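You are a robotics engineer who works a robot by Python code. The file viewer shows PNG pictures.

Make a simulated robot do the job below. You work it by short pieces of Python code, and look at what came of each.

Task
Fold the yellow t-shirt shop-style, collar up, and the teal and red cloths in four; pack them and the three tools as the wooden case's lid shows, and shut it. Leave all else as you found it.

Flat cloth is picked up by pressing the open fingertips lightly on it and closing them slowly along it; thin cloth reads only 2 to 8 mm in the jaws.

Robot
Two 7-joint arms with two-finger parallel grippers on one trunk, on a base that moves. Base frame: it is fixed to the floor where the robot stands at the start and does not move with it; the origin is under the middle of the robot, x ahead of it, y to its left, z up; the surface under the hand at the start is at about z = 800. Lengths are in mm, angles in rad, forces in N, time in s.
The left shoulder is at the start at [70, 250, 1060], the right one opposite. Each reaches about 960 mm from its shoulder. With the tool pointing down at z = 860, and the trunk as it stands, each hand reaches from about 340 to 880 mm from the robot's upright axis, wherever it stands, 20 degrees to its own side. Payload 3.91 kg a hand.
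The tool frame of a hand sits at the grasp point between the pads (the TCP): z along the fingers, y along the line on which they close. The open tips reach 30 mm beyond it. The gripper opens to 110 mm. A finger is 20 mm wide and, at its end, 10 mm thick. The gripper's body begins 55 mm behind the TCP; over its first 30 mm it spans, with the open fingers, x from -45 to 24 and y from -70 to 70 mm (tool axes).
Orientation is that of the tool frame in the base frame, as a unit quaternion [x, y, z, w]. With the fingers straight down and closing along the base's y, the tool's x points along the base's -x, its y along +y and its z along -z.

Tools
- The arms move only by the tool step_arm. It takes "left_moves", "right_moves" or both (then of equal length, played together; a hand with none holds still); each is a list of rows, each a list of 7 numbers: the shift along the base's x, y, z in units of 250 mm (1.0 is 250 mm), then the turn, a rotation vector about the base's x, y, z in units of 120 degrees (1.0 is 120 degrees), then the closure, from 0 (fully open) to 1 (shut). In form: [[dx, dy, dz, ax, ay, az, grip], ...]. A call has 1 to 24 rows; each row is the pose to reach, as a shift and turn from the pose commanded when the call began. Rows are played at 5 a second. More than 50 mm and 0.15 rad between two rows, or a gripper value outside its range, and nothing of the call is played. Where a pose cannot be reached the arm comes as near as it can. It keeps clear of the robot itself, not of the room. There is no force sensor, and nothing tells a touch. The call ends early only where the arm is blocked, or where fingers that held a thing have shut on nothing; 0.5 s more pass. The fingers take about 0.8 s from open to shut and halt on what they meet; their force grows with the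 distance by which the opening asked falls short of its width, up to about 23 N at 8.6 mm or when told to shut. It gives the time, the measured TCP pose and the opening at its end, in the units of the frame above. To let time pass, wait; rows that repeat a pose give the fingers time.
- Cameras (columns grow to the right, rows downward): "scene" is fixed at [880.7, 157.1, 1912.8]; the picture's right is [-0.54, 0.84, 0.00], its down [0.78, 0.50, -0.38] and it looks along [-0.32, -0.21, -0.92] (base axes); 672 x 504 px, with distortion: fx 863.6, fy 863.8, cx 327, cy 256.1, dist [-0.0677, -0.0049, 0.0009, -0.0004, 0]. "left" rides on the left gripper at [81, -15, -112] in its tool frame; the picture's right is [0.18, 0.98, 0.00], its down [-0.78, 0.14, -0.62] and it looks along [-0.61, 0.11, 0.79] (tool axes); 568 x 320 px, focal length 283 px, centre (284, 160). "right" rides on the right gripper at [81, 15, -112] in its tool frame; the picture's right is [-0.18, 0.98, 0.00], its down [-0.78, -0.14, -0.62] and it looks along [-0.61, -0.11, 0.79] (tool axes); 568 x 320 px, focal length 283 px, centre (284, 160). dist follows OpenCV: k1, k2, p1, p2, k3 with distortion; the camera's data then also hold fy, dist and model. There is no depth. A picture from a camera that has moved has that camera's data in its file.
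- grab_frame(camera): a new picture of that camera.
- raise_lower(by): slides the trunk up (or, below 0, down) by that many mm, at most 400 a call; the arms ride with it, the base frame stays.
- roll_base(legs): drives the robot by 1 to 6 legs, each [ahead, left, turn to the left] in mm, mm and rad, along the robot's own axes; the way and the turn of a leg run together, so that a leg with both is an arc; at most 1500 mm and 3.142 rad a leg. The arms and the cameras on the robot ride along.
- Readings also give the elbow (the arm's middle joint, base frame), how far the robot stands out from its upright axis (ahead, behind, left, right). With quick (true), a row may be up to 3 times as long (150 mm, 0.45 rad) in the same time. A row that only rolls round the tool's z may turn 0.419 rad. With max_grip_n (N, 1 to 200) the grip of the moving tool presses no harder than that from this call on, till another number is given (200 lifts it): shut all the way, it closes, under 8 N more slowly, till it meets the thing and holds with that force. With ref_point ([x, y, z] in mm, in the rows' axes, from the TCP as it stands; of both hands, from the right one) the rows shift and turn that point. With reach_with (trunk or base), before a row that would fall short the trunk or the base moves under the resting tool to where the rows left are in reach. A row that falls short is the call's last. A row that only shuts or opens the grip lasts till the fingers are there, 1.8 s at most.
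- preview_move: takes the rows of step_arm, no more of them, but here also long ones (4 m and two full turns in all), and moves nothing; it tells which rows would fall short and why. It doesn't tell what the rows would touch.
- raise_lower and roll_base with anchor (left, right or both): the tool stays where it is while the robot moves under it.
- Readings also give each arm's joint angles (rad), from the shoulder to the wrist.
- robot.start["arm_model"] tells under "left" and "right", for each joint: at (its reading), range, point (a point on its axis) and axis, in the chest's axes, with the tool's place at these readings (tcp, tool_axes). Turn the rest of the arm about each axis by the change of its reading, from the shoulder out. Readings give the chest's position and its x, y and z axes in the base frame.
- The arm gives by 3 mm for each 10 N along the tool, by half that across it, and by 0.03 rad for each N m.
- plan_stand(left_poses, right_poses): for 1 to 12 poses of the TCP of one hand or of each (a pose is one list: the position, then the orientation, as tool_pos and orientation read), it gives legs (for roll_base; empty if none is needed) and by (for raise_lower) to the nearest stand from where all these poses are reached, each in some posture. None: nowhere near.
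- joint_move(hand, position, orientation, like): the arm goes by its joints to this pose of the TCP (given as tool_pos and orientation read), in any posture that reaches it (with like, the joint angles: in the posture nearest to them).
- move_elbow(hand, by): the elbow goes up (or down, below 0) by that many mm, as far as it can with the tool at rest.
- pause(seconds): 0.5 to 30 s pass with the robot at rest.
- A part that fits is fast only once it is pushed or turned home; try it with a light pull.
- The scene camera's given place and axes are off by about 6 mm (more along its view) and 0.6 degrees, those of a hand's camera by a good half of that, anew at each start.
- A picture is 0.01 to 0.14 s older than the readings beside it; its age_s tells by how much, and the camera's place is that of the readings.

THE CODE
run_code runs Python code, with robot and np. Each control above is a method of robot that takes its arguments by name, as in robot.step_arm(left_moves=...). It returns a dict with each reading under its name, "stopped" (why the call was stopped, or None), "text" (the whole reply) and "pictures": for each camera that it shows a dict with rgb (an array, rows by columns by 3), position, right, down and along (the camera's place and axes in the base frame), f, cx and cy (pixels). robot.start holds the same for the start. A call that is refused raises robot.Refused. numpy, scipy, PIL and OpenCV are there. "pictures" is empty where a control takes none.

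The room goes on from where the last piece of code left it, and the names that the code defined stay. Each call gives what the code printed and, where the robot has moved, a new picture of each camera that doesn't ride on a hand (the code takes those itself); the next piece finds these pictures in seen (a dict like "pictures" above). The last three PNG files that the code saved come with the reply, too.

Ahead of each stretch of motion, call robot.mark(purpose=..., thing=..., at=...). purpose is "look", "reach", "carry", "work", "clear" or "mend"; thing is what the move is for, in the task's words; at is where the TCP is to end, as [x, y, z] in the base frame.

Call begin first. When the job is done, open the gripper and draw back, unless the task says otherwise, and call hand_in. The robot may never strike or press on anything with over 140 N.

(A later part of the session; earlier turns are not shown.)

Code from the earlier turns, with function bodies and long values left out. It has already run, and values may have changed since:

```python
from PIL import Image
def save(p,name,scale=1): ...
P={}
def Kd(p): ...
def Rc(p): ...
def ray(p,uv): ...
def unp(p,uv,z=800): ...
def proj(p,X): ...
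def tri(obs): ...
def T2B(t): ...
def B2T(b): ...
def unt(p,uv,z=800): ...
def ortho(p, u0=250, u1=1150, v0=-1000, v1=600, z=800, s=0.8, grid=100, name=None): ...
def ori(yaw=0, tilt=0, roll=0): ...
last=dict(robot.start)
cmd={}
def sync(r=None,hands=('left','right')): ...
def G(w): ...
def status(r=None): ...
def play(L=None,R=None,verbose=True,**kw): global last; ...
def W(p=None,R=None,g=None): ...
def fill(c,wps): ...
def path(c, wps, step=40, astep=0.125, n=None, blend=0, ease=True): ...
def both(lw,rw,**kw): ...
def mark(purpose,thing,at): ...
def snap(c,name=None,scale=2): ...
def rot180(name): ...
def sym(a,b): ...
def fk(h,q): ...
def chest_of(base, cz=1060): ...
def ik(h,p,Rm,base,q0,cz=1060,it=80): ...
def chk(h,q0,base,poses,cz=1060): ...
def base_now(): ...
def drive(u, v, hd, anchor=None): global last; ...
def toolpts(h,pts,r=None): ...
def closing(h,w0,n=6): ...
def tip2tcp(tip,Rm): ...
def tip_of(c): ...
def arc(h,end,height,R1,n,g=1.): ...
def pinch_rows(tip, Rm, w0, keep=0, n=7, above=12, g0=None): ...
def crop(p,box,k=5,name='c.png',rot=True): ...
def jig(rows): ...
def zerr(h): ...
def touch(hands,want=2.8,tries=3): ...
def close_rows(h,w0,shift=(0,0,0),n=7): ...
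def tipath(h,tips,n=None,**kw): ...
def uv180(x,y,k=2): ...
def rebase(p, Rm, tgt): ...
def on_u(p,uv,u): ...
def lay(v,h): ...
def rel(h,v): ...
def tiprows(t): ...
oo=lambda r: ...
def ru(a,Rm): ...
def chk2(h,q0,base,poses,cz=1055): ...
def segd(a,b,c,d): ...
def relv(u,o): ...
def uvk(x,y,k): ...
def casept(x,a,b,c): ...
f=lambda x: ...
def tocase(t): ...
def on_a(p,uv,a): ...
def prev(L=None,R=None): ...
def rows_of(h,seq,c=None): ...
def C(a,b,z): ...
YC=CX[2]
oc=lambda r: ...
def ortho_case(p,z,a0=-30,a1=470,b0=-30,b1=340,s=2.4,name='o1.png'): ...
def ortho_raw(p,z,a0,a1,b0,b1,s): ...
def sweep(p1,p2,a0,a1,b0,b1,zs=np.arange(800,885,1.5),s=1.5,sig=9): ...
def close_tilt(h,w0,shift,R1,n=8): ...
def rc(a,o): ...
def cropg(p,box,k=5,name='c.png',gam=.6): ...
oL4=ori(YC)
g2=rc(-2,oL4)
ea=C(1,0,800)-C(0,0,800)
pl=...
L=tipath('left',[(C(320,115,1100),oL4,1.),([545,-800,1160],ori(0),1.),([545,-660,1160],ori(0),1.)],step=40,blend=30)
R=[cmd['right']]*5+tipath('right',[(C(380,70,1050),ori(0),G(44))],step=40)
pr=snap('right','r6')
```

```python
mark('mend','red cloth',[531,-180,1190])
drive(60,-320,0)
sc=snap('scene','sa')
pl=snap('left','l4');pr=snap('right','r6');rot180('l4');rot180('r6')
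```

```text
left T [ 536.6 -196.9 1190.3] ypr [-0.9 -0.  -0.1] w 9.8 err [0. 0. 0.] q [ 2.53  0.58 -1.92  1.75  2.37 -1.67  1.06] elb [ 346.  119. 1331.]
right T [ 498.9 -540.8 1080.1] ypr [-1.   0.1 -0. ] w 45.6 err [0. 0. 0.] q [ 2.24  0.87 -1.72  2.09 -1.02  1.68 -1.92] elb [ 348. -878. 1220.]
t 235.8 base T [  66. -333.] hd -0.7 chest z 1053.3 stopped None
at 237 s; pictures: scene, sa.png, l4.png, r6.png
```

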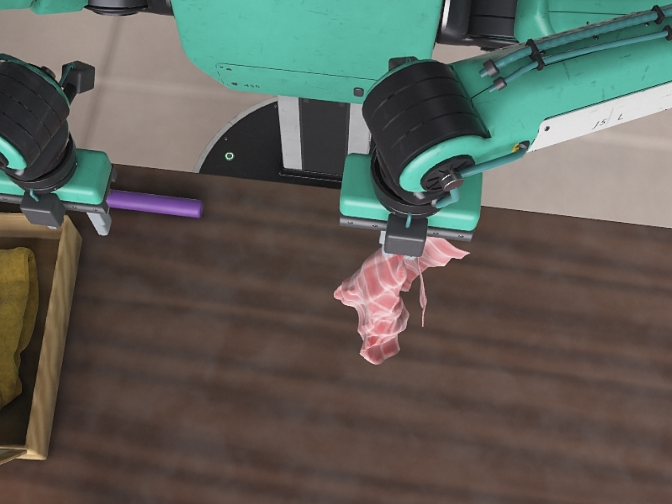

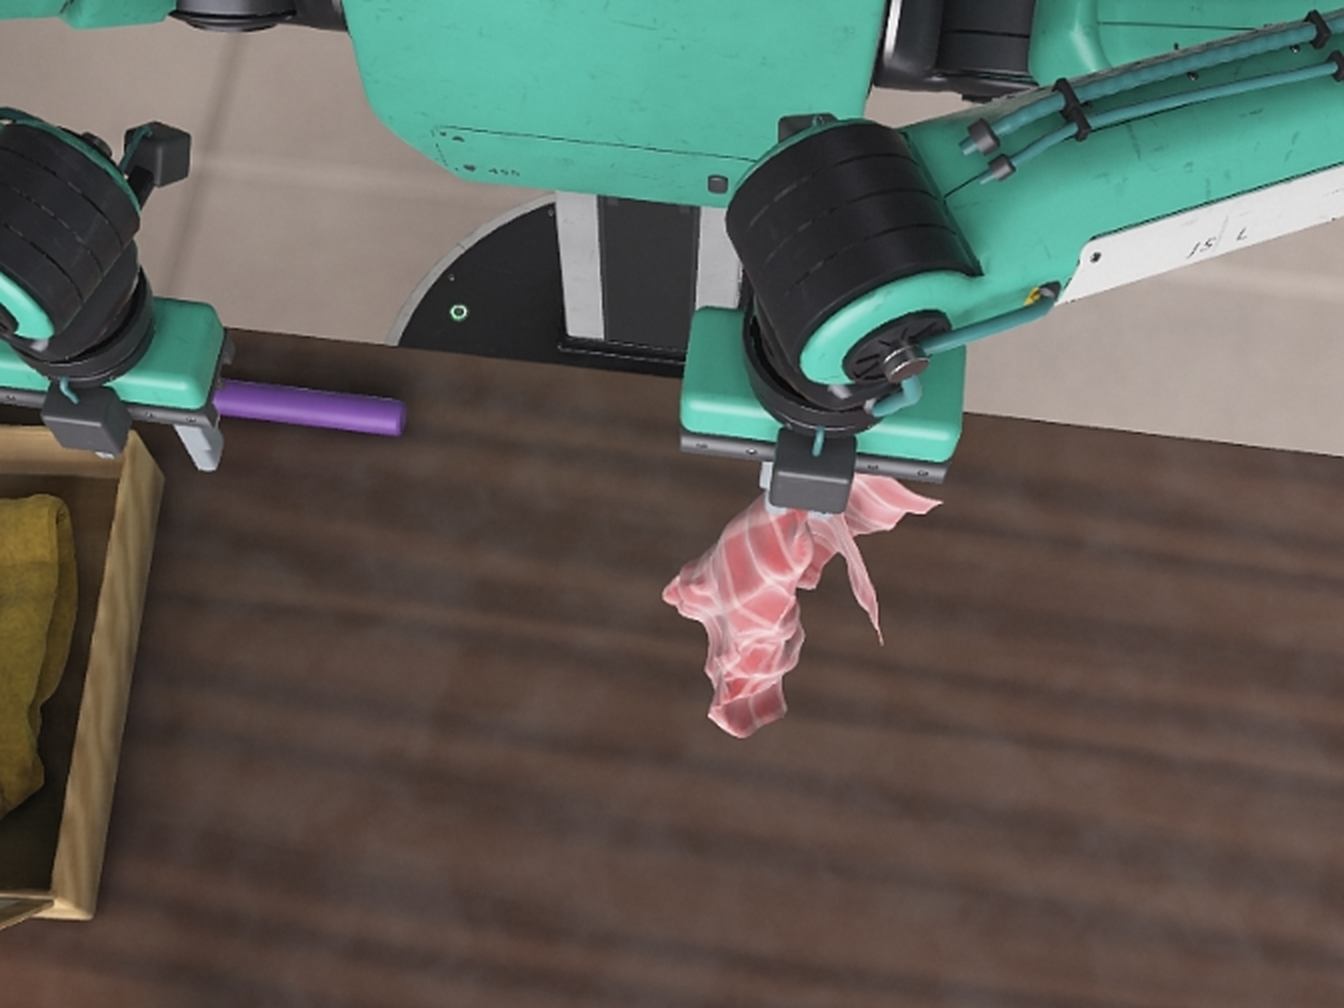

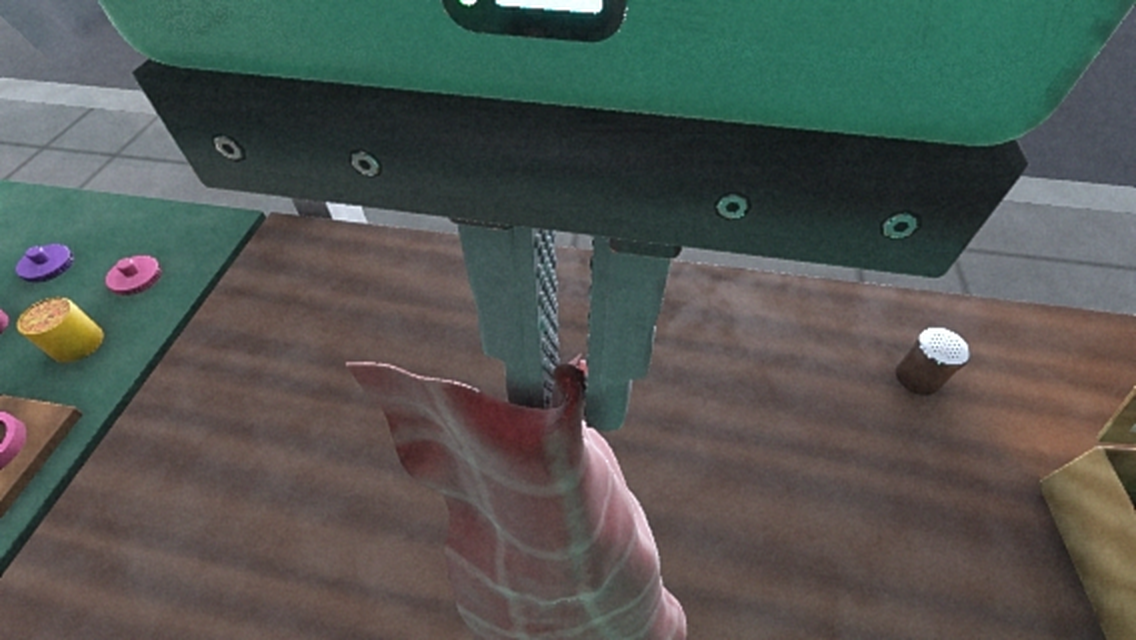

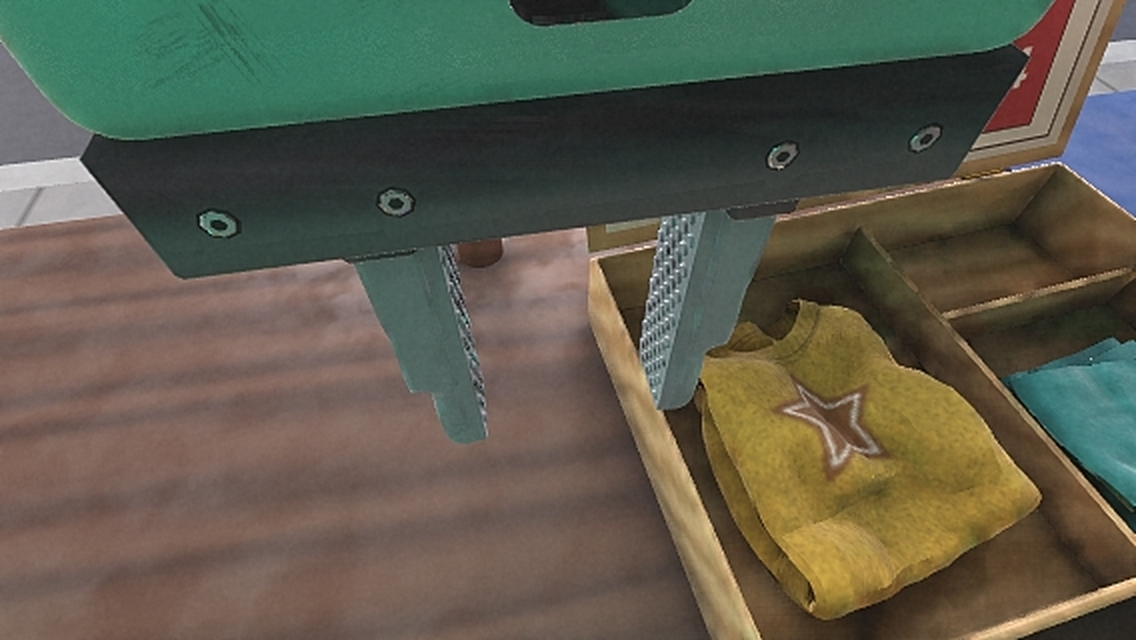

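```python
status()
ps=snap('scene','s',1.5)
pr=snap('right','r',2)
pl=snap('left','l',2)
```

```text
left T [ 536.6 -196.9 1190.3] ypr [-0.9 -0.  -0.1] w 9.8 err [0. 0. 0.] q [ 2.53  0.58 -1.92  1.75  2.37 -1.67  1.06] elb [ 346.  119. 1331.]
right T [ 498.9 -540.8 1080.1] ypr [-1.   0.1 -0. ] w 45.6 err [0. 0. 0.] q [ 2.24  0.87 -1.72  2.09 -1.02  1.68 -1.92] elb [ 348. -878. 1220.]
t 235.8 base T [  66. -333.] hd -0.7 chest z 1053.3 stopped None
at 240 s; pictures: s.png, r.png, l.png
```

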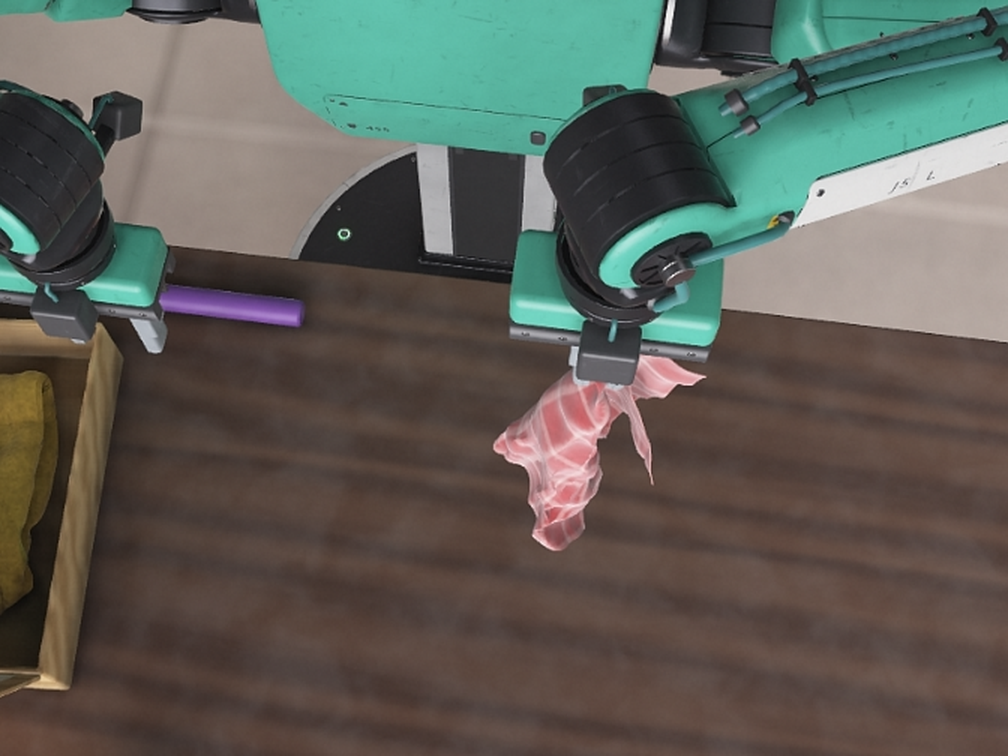

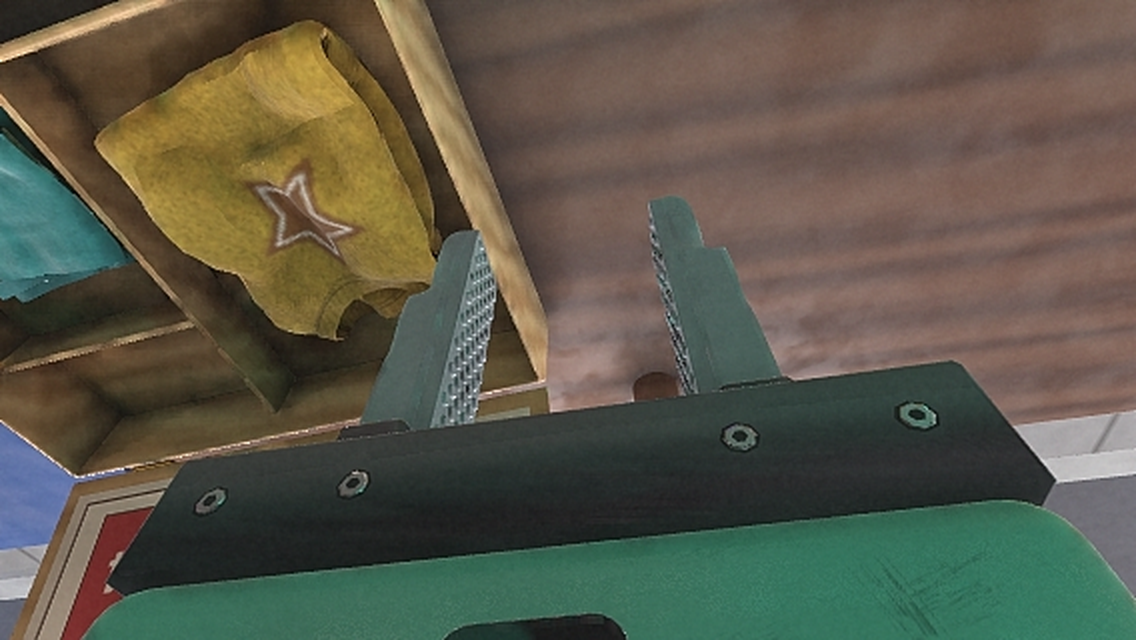

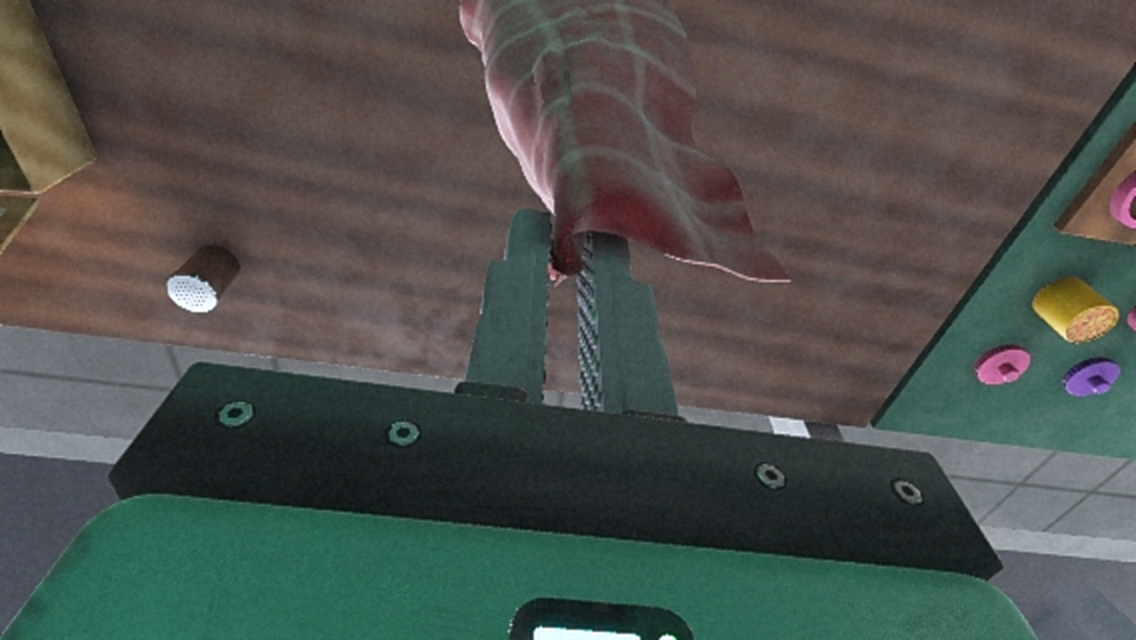

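```python
im=Image.fromarray(np.array(ps['rgb']).astype(np.uint8)).crop((310,210,490,380)).resize((1080,1020),Image.LANCZOS); im.save('z.png')
# corner near side: scene (706/1.5,377/1.5), left cam (789/2,281/2)
def tri2(p1,a,p2,b):
    return tri(p1,a,p2,b)
try:
    print(tri(ps,(706/1.5,377/1.5),pl,(789/2,281/2)))
except Exception as e: print(e)
```

```text
tri() takes 1 positional argument but 4 were given
at 240 s; pictures: z.png
```

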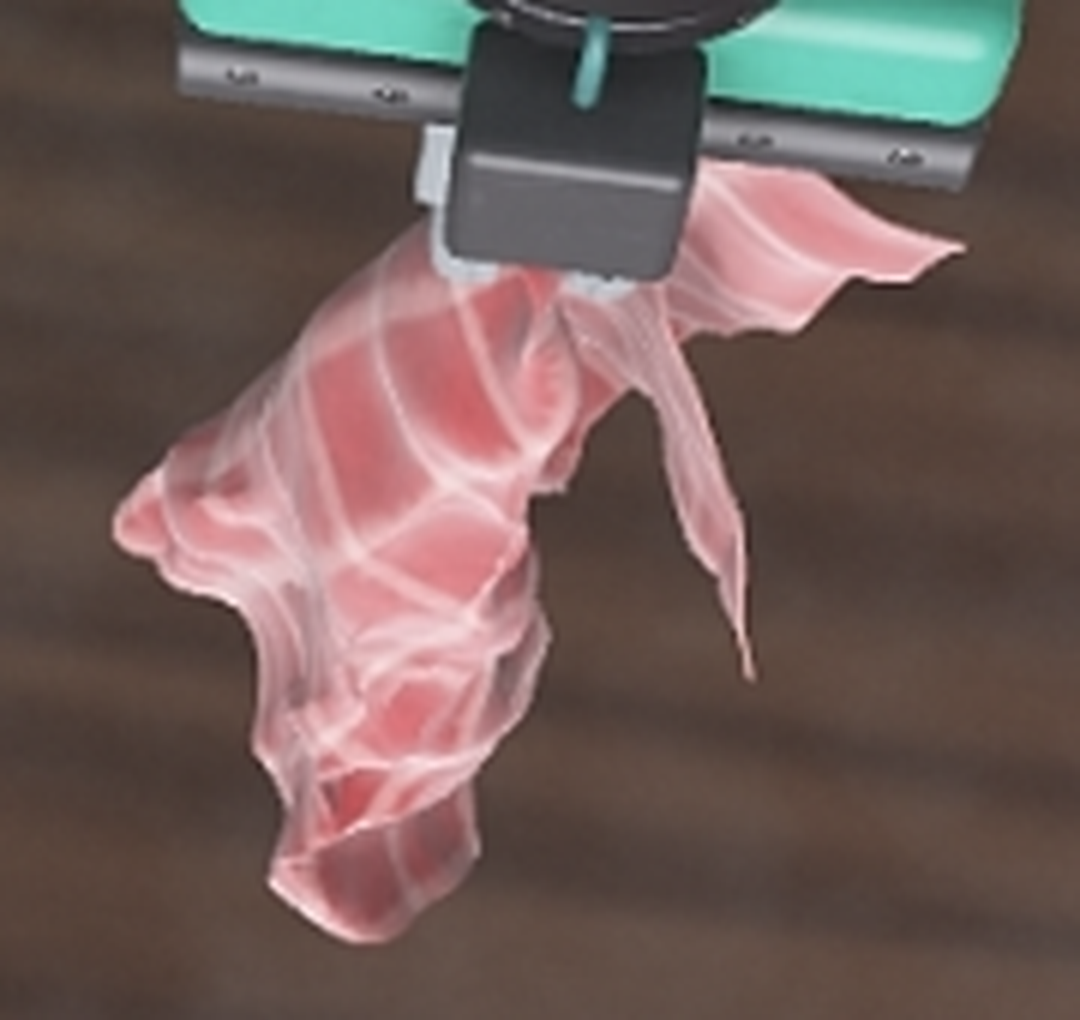

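```python
X,e=tri([(ps,np.array([310+963/6,210+246/6])),(pl,np.array([789/2,281/2]))]);print(B2T(X),e)
for nm,uv in dict(far=(310+752/6,210+680/6),bottom=(310+370/6,210+940/6),bl=(310+272/6,210+880/6),left=(310+115/6,210+525/6)).items():
    print(nm,[np.round(unt(ps,uv,z)) for z in (1150,1100,1050,1000,950,900)])
print(B2T(ps['position']))
```

```text
[ 533.91517541 -142.04843817 1171.44442405] [array([ 4.6, -1.7]), array([-8.8,  0.3])]
far [array([ 604., -171., 1150.]), array([ 587., -167., 1100.]), array([ 570., -162., 1050.]), array([ 553., -158., 1000.]), array([ 536., -153.,  950.]), array([ 519., -149.,  900.])]
bottom [array([ 652., -225., 1150.]), array([ 639., -224., 1100.]), array([ 625., -223., 1050.]), array([ 611., -223., 1000.]), array([ 597., -222.,  950.]), array([ 584., -221.,  900.])]
bl [array([ 645., -241., 1150.]), array([ 631., -241., 1100.]), array([ 616., -241., 1050.]), array([ 602., -241., 1000.]), array([ 588., -242.,  950.]), array([ 574., -242.,  900.])]
left [array([ 591., -272., 1150.]), array([ 573., -274., 1100.]), array([ 556., -276., 1050.]), array([ 538., -279., 1000.]), array([ 520., -281.,  950.]), array([ 502., -283.,  900.])]
[ 862.12457714 -238.86002907 1912.8       ]
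at 240 s; pictures: none, as the robot has not moved
```

```python
L=path('left',[W([690,-250,1085],ori(70)),W([660,-255,1020],ori(85)),W([545,-260,915],ori(85)),W([495,-260,845],ori(85))],step=32,blend=30)
r=prev(L,None); print(r['text'][:300])
if 'every row is in reach' in r['text']:
    mark('mend','red cloth',[495,-260,845])
    play(L,None)
    ps=snap('scene','s',1.5); pl=snap('left','l',2); rot180('l')
```

```text
every row is in reach
every row is in reach
left T [ 494.1 -260.9  844.7] ypr [84.9  0.1  0.1] w 9.4 err [-0.9 -0.9 -0.3] q [ 2.28  0.25 -2.38  2.17  1.97 -0.77  2.96] elb [ 4.460e+02 -1.000e+00  1.298e+03]
right T [ 498.7 -541.8 1080.1] ypr [-1.   0.1 -0. ] w 45.6 err [-0.3 -1.   0. ] q [ 2.24  0.87 -1.72  2.09 -1.02  1.68 -1.92] elb [ 347. -877. 1220.]
t 244.8 base T [  66. -333.] hd -0.7 chest z 1053.3 stopped None
at 245 s; pictures: scene, s.png, l.png
```

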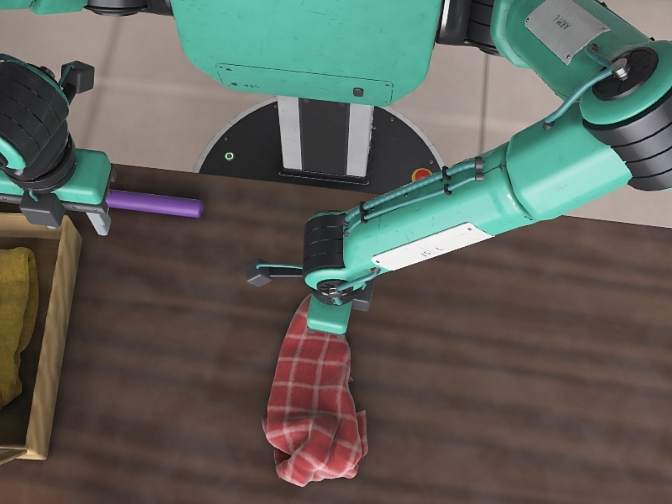

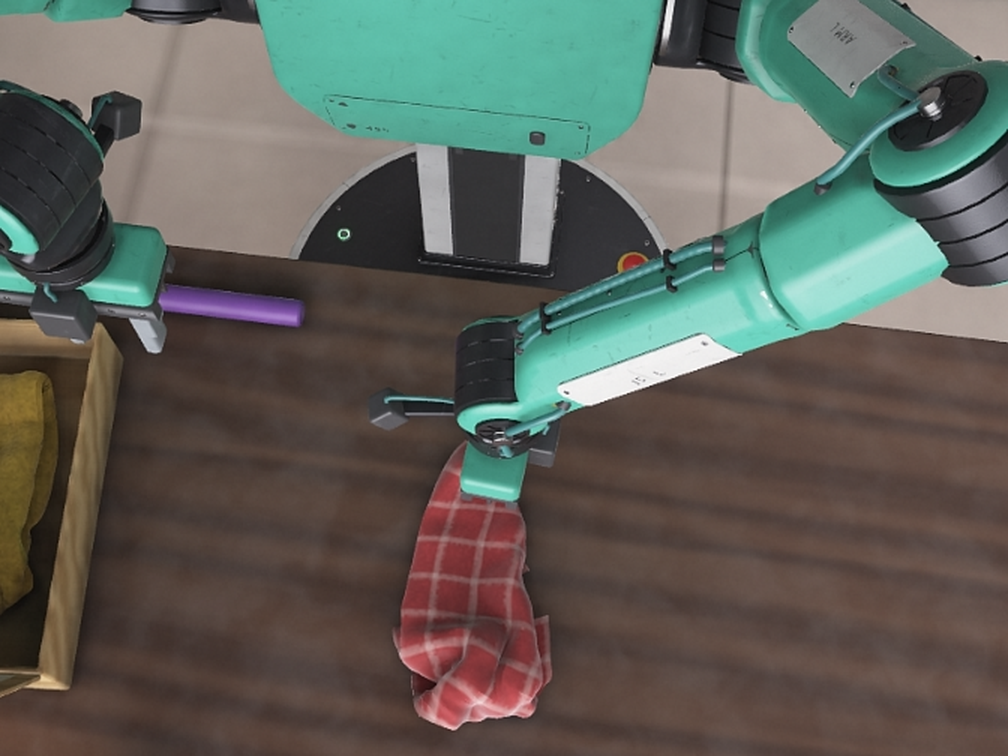

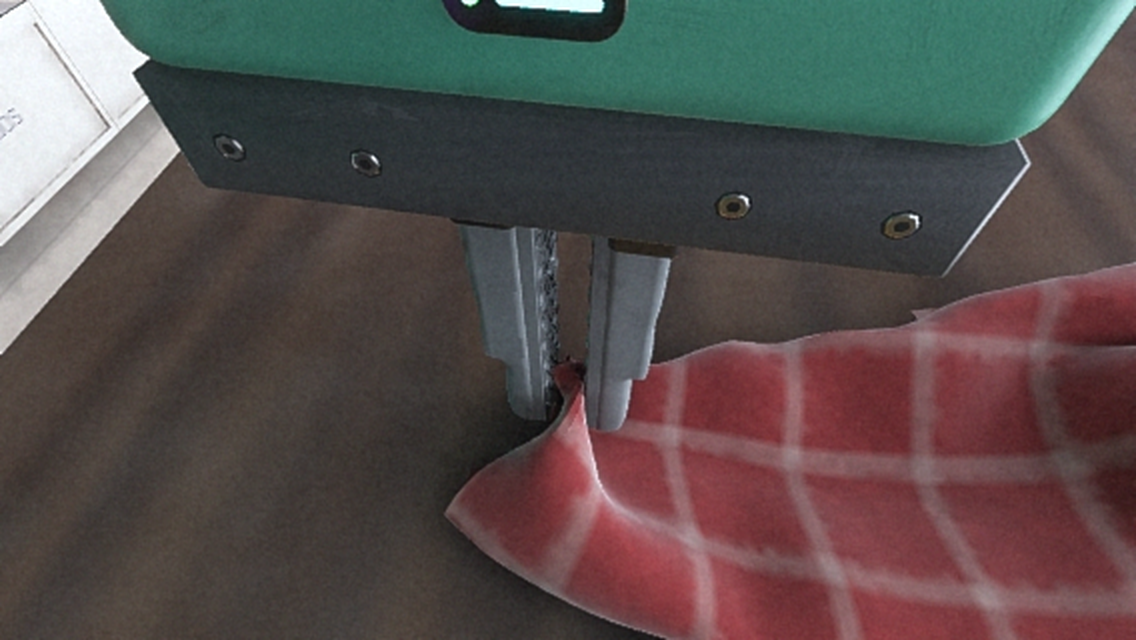

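```python
a=ortho(ps,420,780,-420,-100,z=803,s=2.6,grid=50,name='o.png')
for uv in [(447,516),(915,314),(575,365)]:
    print([np.round(unt(pl,uv180(uv[0],uv[1],2),z)) for z in (801,810,820)])
im=Image.fromarray(np.array(ps['rgb']).astype(np.uint8)).crop((240,280,400,500)).resize((800,1100),Image.LANCZOS); im.save('z.png')
```

```text
[array([ 464., -294.,  801.]), array([ 466., -297.,  810.]), array([ 469., -300.,  820.])]
[array([ 612., -210.,  801.]), array([ 606., -217.,  810.]), array([ 599., -226.,  820.])]
[array([ 495., -241.,  801.]), array([ 495., -247.,  810.]), array([ 496., -254.,  820.])]
at 245 s; pictures: o.png, z.png
```

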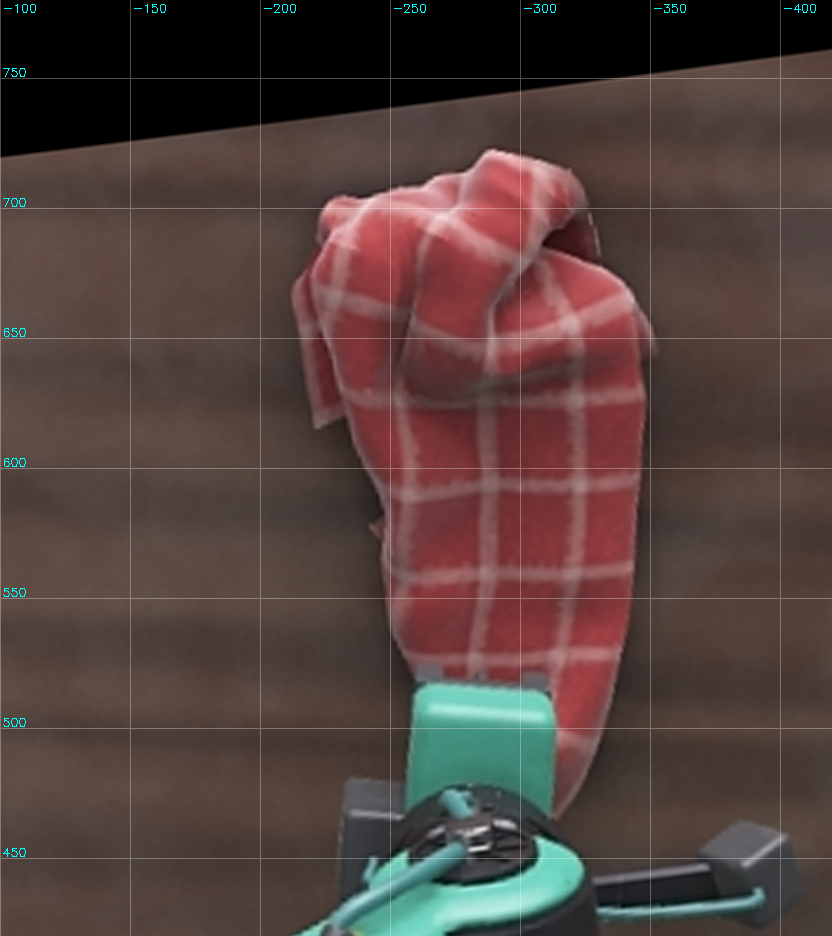

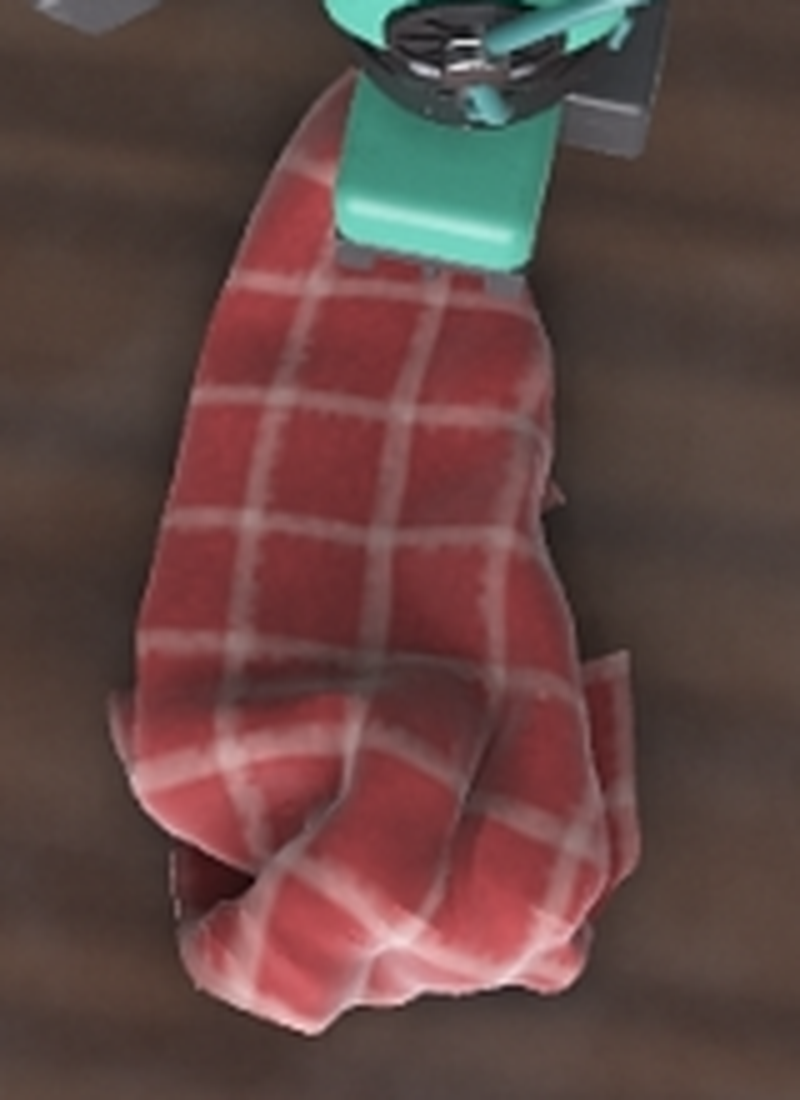

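```python
L=path('left',[W([570,-290,1000],ori(45)),W([550,-325,1165],ori(0)),W([545,-250,1105],ori(-3)),W([540,-120,970],ori(-3)),W([540,25,842],ori(-3))],step=38,blend=20)
print(len(L))
r=prev(L[:24],None); print(r['text'][:300])
if 'every row is in reach' in r['text']:
    mark('mend','red cloth',[540,25,842])
    play(L,None)
    ps=snap('scene','s',1.5); pl=snap('left','l',2); rot180('l')
    a=ortho(ps,400,720,-380,120,z=803,s=2.2,grid=50,name='o.png')
```

```text
26
every row is in reach
every row is in reach
left T [540.   24.5 841.8] ypr [-2.9  0.2  0.2] w 9.8 err [-0.  -0.5 -0.2] q [ 2.    1.23 -2.13  2.12  1.61 -1.37  0.82] elb [ 286.  287. 1108.]
right T [ 499.  -540.3 1080.2] ypr [-1.   0.1 -0.1] w 45.6 err [0.1 0.5 0.1] q [ 2.24  0.87 -1.72  2.09 -1.02  1.68 -1.92] elb [ 348. -877. 1221.]
t 251.6 base T [  66. -333.] hd -0.7 chest z 1053.9 stopped None
at 252 s; pictures: scene, s.png, l.png, o.png
```

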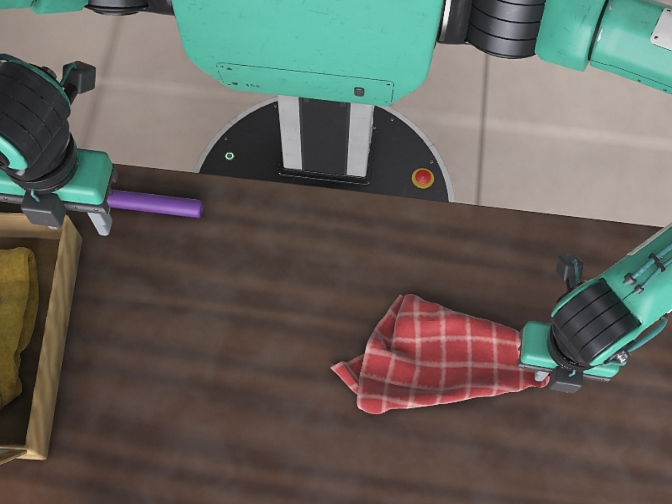

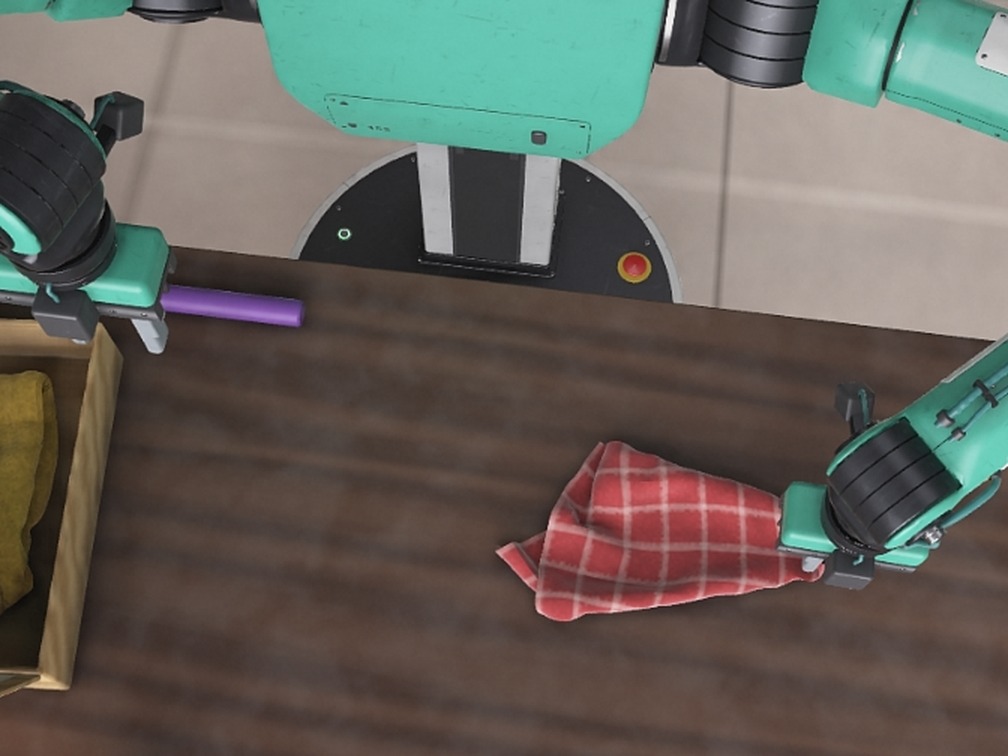

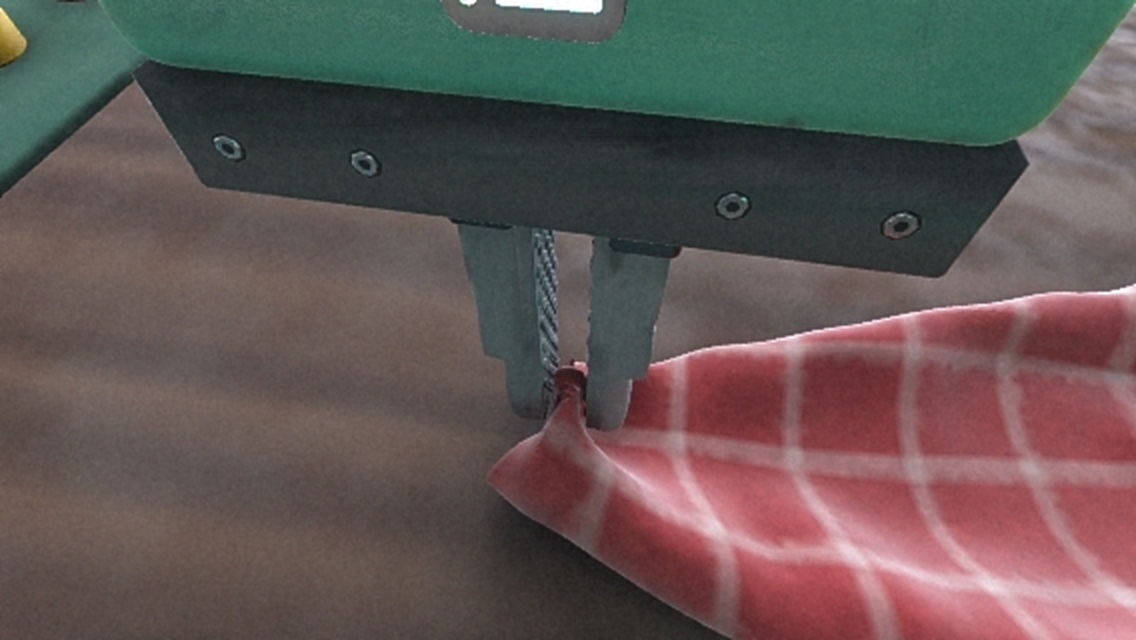

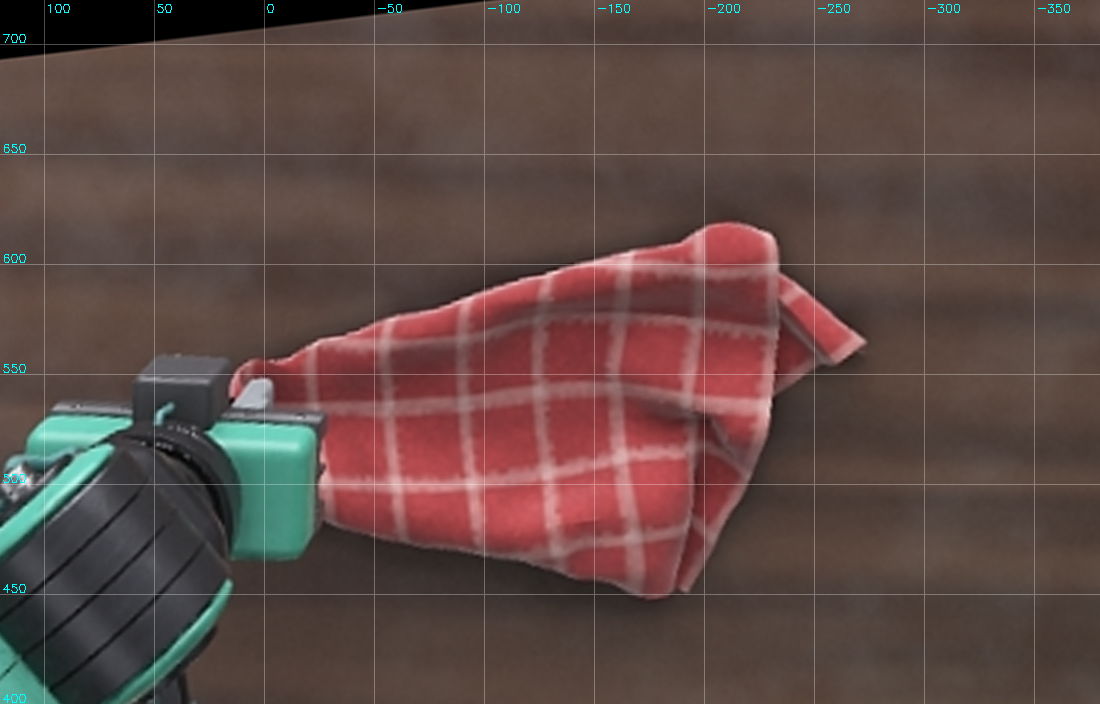

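```python
o=ori(-90+8)
L=path('left',[W([540,25,840],None,G(36))],n=2)+path((np.array([540,25,840.]),cmd['left'][1],G(36)),[W([535,28,885],ori(-10),G(40)),W([500,30,915],o,G(40))],n=12,blend=15)
R=path('right',[W([460,-330,1000],ori(-45),G(40)),W([452,-175,915],o,G(40))],n=14,blend=40)
r=prev(L,R); print(r['text'][:600])
if r['text'].count('every row is in reach')>=2:
    mark('mend','red cloth',[452,-175,915])
    play(L,R)
    pr=snap('right','r',2); rot180('r'); pl=snap('left','l',2); rot180('l')
```

```text
every row is in reach
every row is in reach
at 252 s; pictures: scene
```

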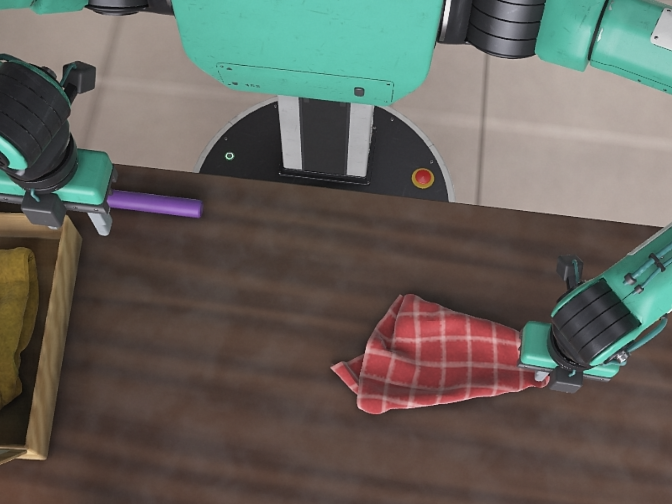

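```python
mark('mend','red cloth',[452,-175,915])
play(L,R)
pr=snap('right','r',2); rot180('r'); pl=snap('left','l',2); rot180('l')
```

```text
left T [499.9  29.5 915. ] ypr [-81.8   0.2  -0.1] w 39.8 err [-0.1 -0.5  0. ] q [ 2.14  1.32 -2.04  2.22  1.73 -1.56 -0.55] elb [ 246.  300. 1108.]
right T [ 451.4 -174.7  915. ] ypr [-81.8   0.3  -0.1] w 39.7 err [-0.6  0.3  0. ] q [ 2.2  -0.16 -1.94  1.78 -0.97  1.06 -0.07] elb [ 456. -505. 1279.]
t 254.9 base T [  66. -333.] hd -0.7 chest z 1053.2 stopped None
at 255 s; pictures: scene, r.png, l.png
```

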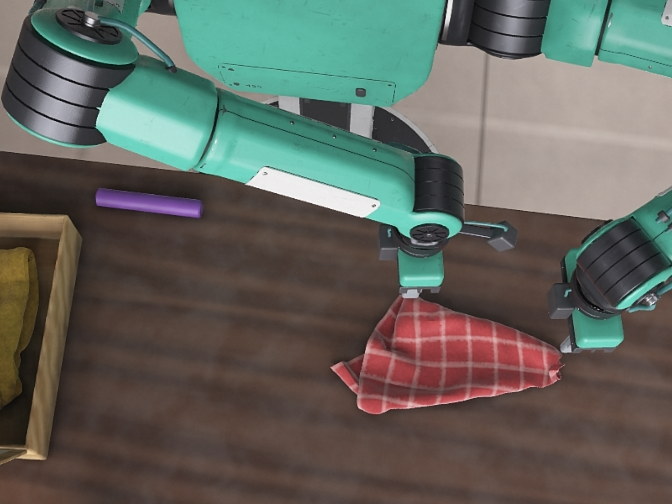

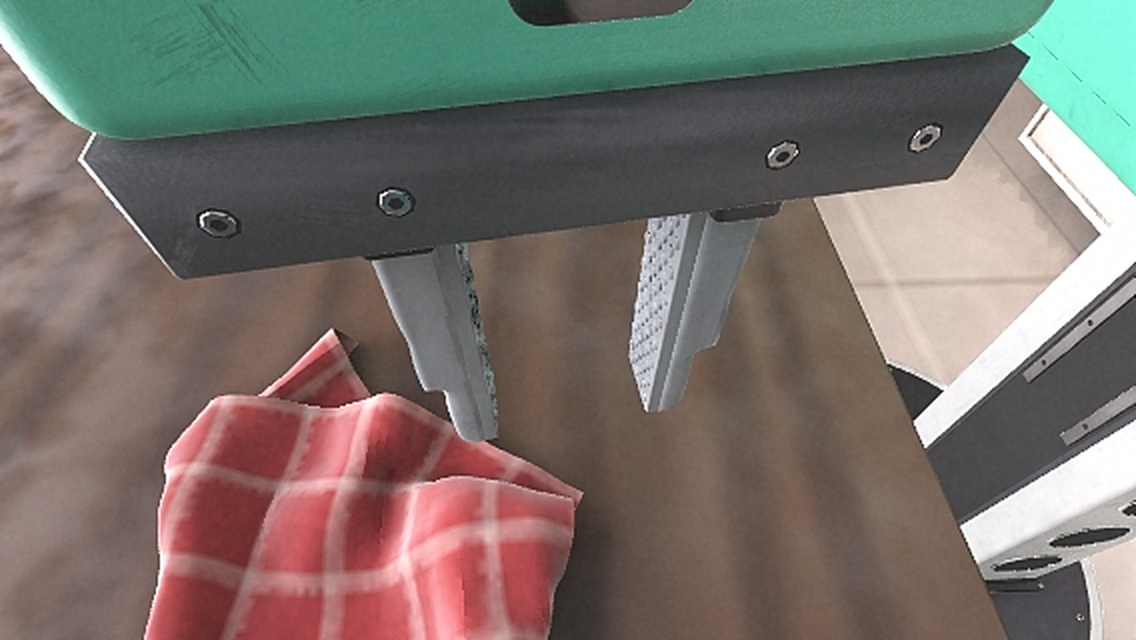

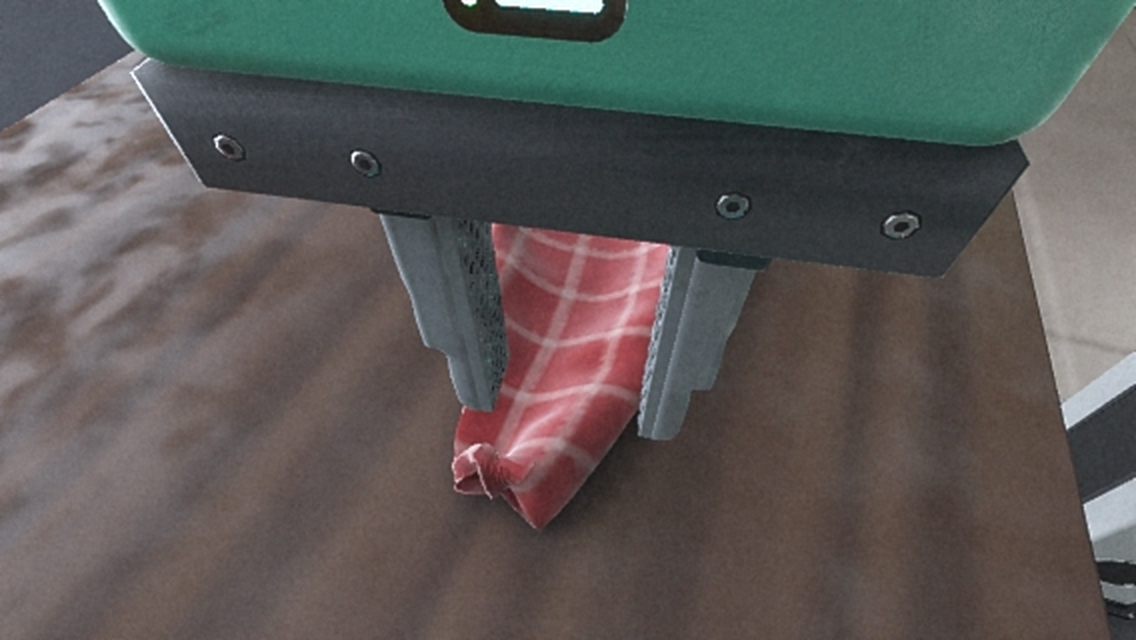

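```python
ps=seen['scene']
crop(pl,(205,180,325,280),k=8,name='c.png')
for uv in [(540,528),(598,462),(638,412),(478,470)]:
    print('L',uv,[np.round(unt(pl,uv180(uv[0],uv[1],2),z)) for z in (801,810,820)])
for uv in [(583,493),(573,500),(572,530),(552,600),(490,481),(445,477),(385,395)]:
    print('R',uv,[np.round(unt(pr,uv180(uv[0],uv[1],2),z)) for z in (801,810,820)])
a=ortho(ps,420,640,-300,80,z=803,s=2.8,grid=50,name='o.png')
b=ortho(pr,420,640,-300,-100,z=803,s=3.5,grid=50,name='o2.png')
```

```text
L (540, 528) [array([507.,  41., 801.]), array([505.,  43., 810.]), array([504.,  46., 820.])]
L (598, 462) [array([493.,   7., 801.]), array([492.,  11., 810.]), array([491.,  16., 820.])]
L (638, 412) [array([483., -21., 801.]), array([482., -16., 810.]), array([482., -11., 820.])]
L (478, 470) [array([540.,  26., 801.]), array([537.,  30., 810.]), array([534.,  33., 820.])]
R (583, 493) [array([ 445., -178.,  801.]), array([ 445., -175.,  810.]), array([ 446., -171.,  820.])]
R (573, 500) [array([ 449., -175.,  801.]), array([ 449., -172.,  810.]), array([ 450., -168.,  820.])]
R (572, 530) [array([ 450., -163.,  801.]), array([ 450., -161.,  810.]), array([ 450., -157.,  820.])]
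R (552, 600) [array([ 458., -139.,  801.]), array([ 458., -137.,  810.]), array([ 458., -135.,  820.])]
R (490, 481) [array([ 483., -185.,  801.]), array([ 482., -181.,  810.]), array([ 481., -177.,  820.])]
R (445, 477) [array([ 502., -187.,  801.]), array([ 500., -183.,  810.]), array([ 498., -179.,  820.])]
R (385, 395) [array([ 533., -227.,  801.]), array([ 530., -222.,  810.]), array([ 526., -216.,  820.])]
at 255 s; pictures: c.png, o.png, o2.png
```

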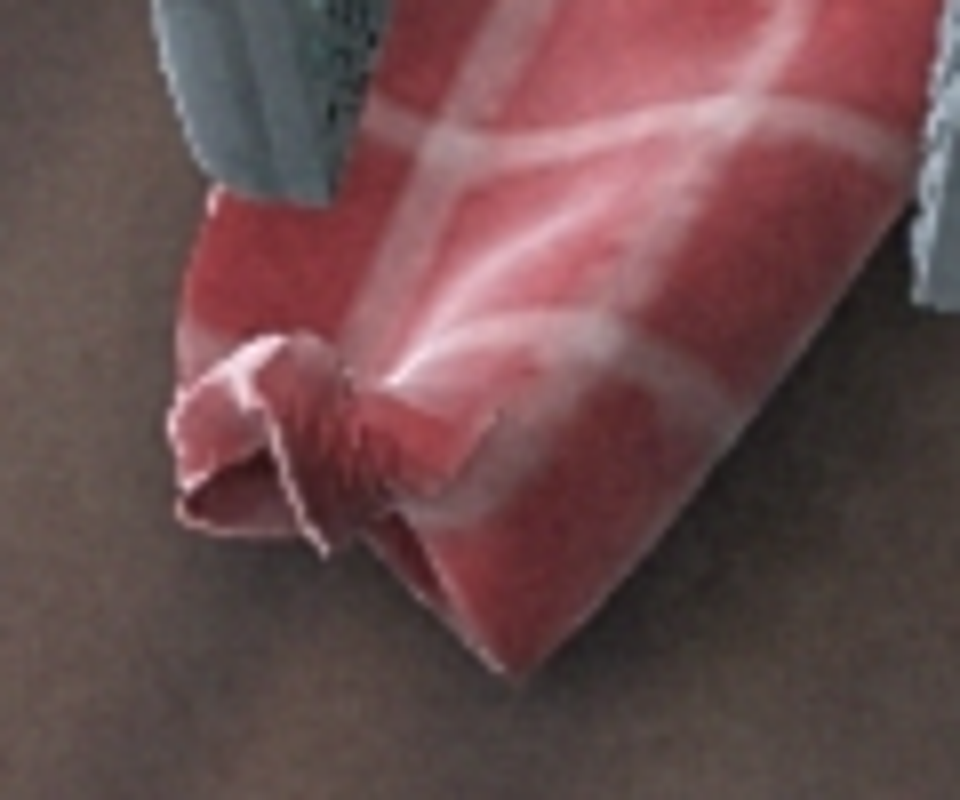

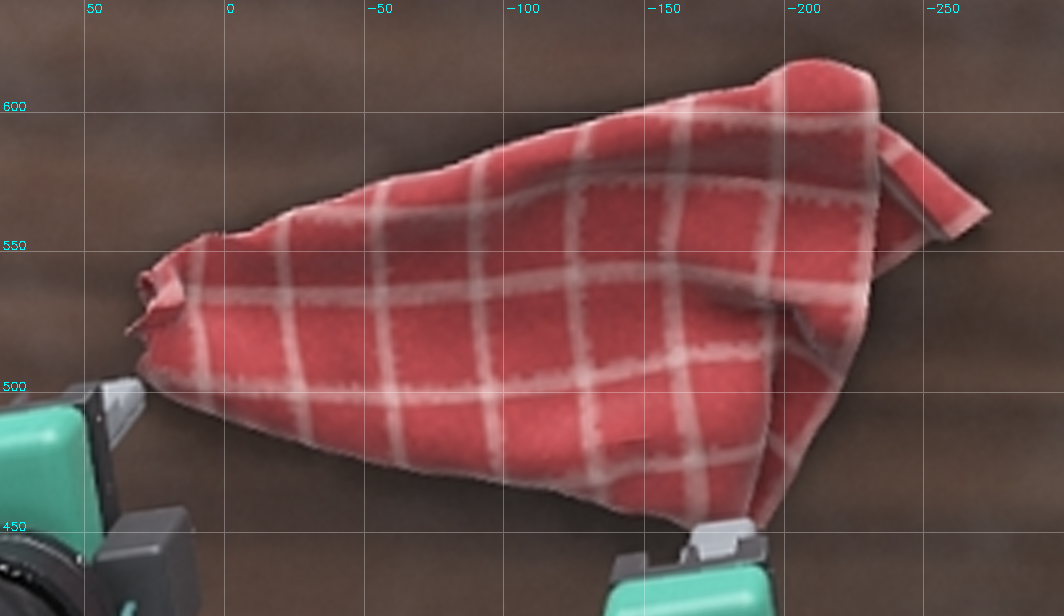

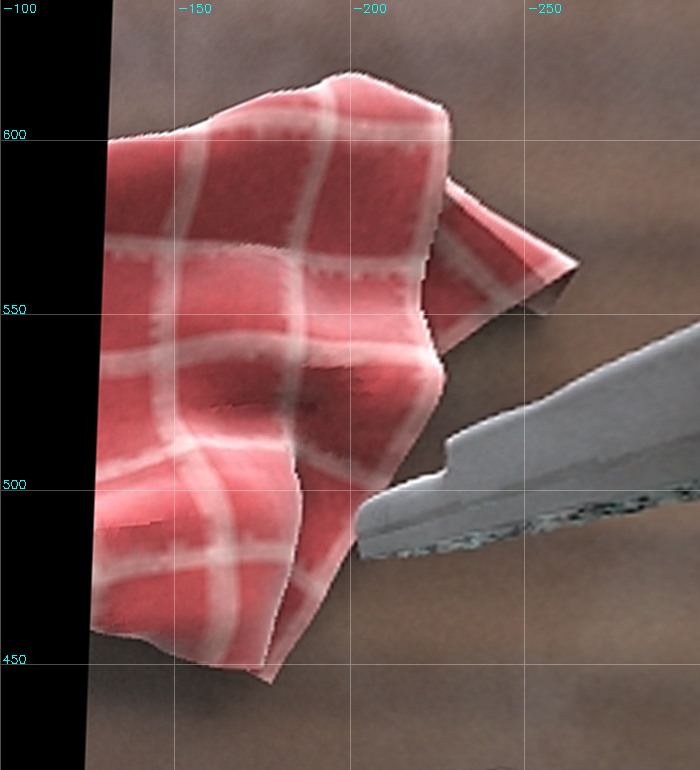

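```python
R=path('right',[W([520,-225,925],ori(-110),G(40)),W([566,-250,885],ori(-126),G(40))],blend=20,step=35)
r=prev(None,R)
if 'every row is in reach' in r['text']:
    mark('mend','red cloth',[566,-250,885])
    play(None,R)
    pr2=snap('right','r',2); rot180('r')
    crop(pr2,(200,170,380,300),k=6,name='c.png')
    b=ortho(pr2,500,640,-310,-180,z=803,s=6,grid=25,name='o2.png')
```

```text
every row is in reach
left T [500.   29.9 914.8] ypr [-81.7   0.2  -0.1] w 39.8 err [-0.  -0.1 -0.2] q [ 2.14  1.33 -2.04  2.22  1.73 -1.56 -0.55] elb [ 245.  301. 1108.]
right T [ 565.5 -249.4  884.9] ypr [-126.   -0.    0.] w 39.7 err [-0.5  0.6 -0.1] q [ 2.19 -0.05 -2.19  1.69 -0.9   0.97  0.37] elb [ 466. -549. 1276.]
t 257.6 base T [  66. -333.] hd -0.7 chest z 1054.0 stopped None
at 258 s; pictures: scene, r.png, c.png, o2.png
```

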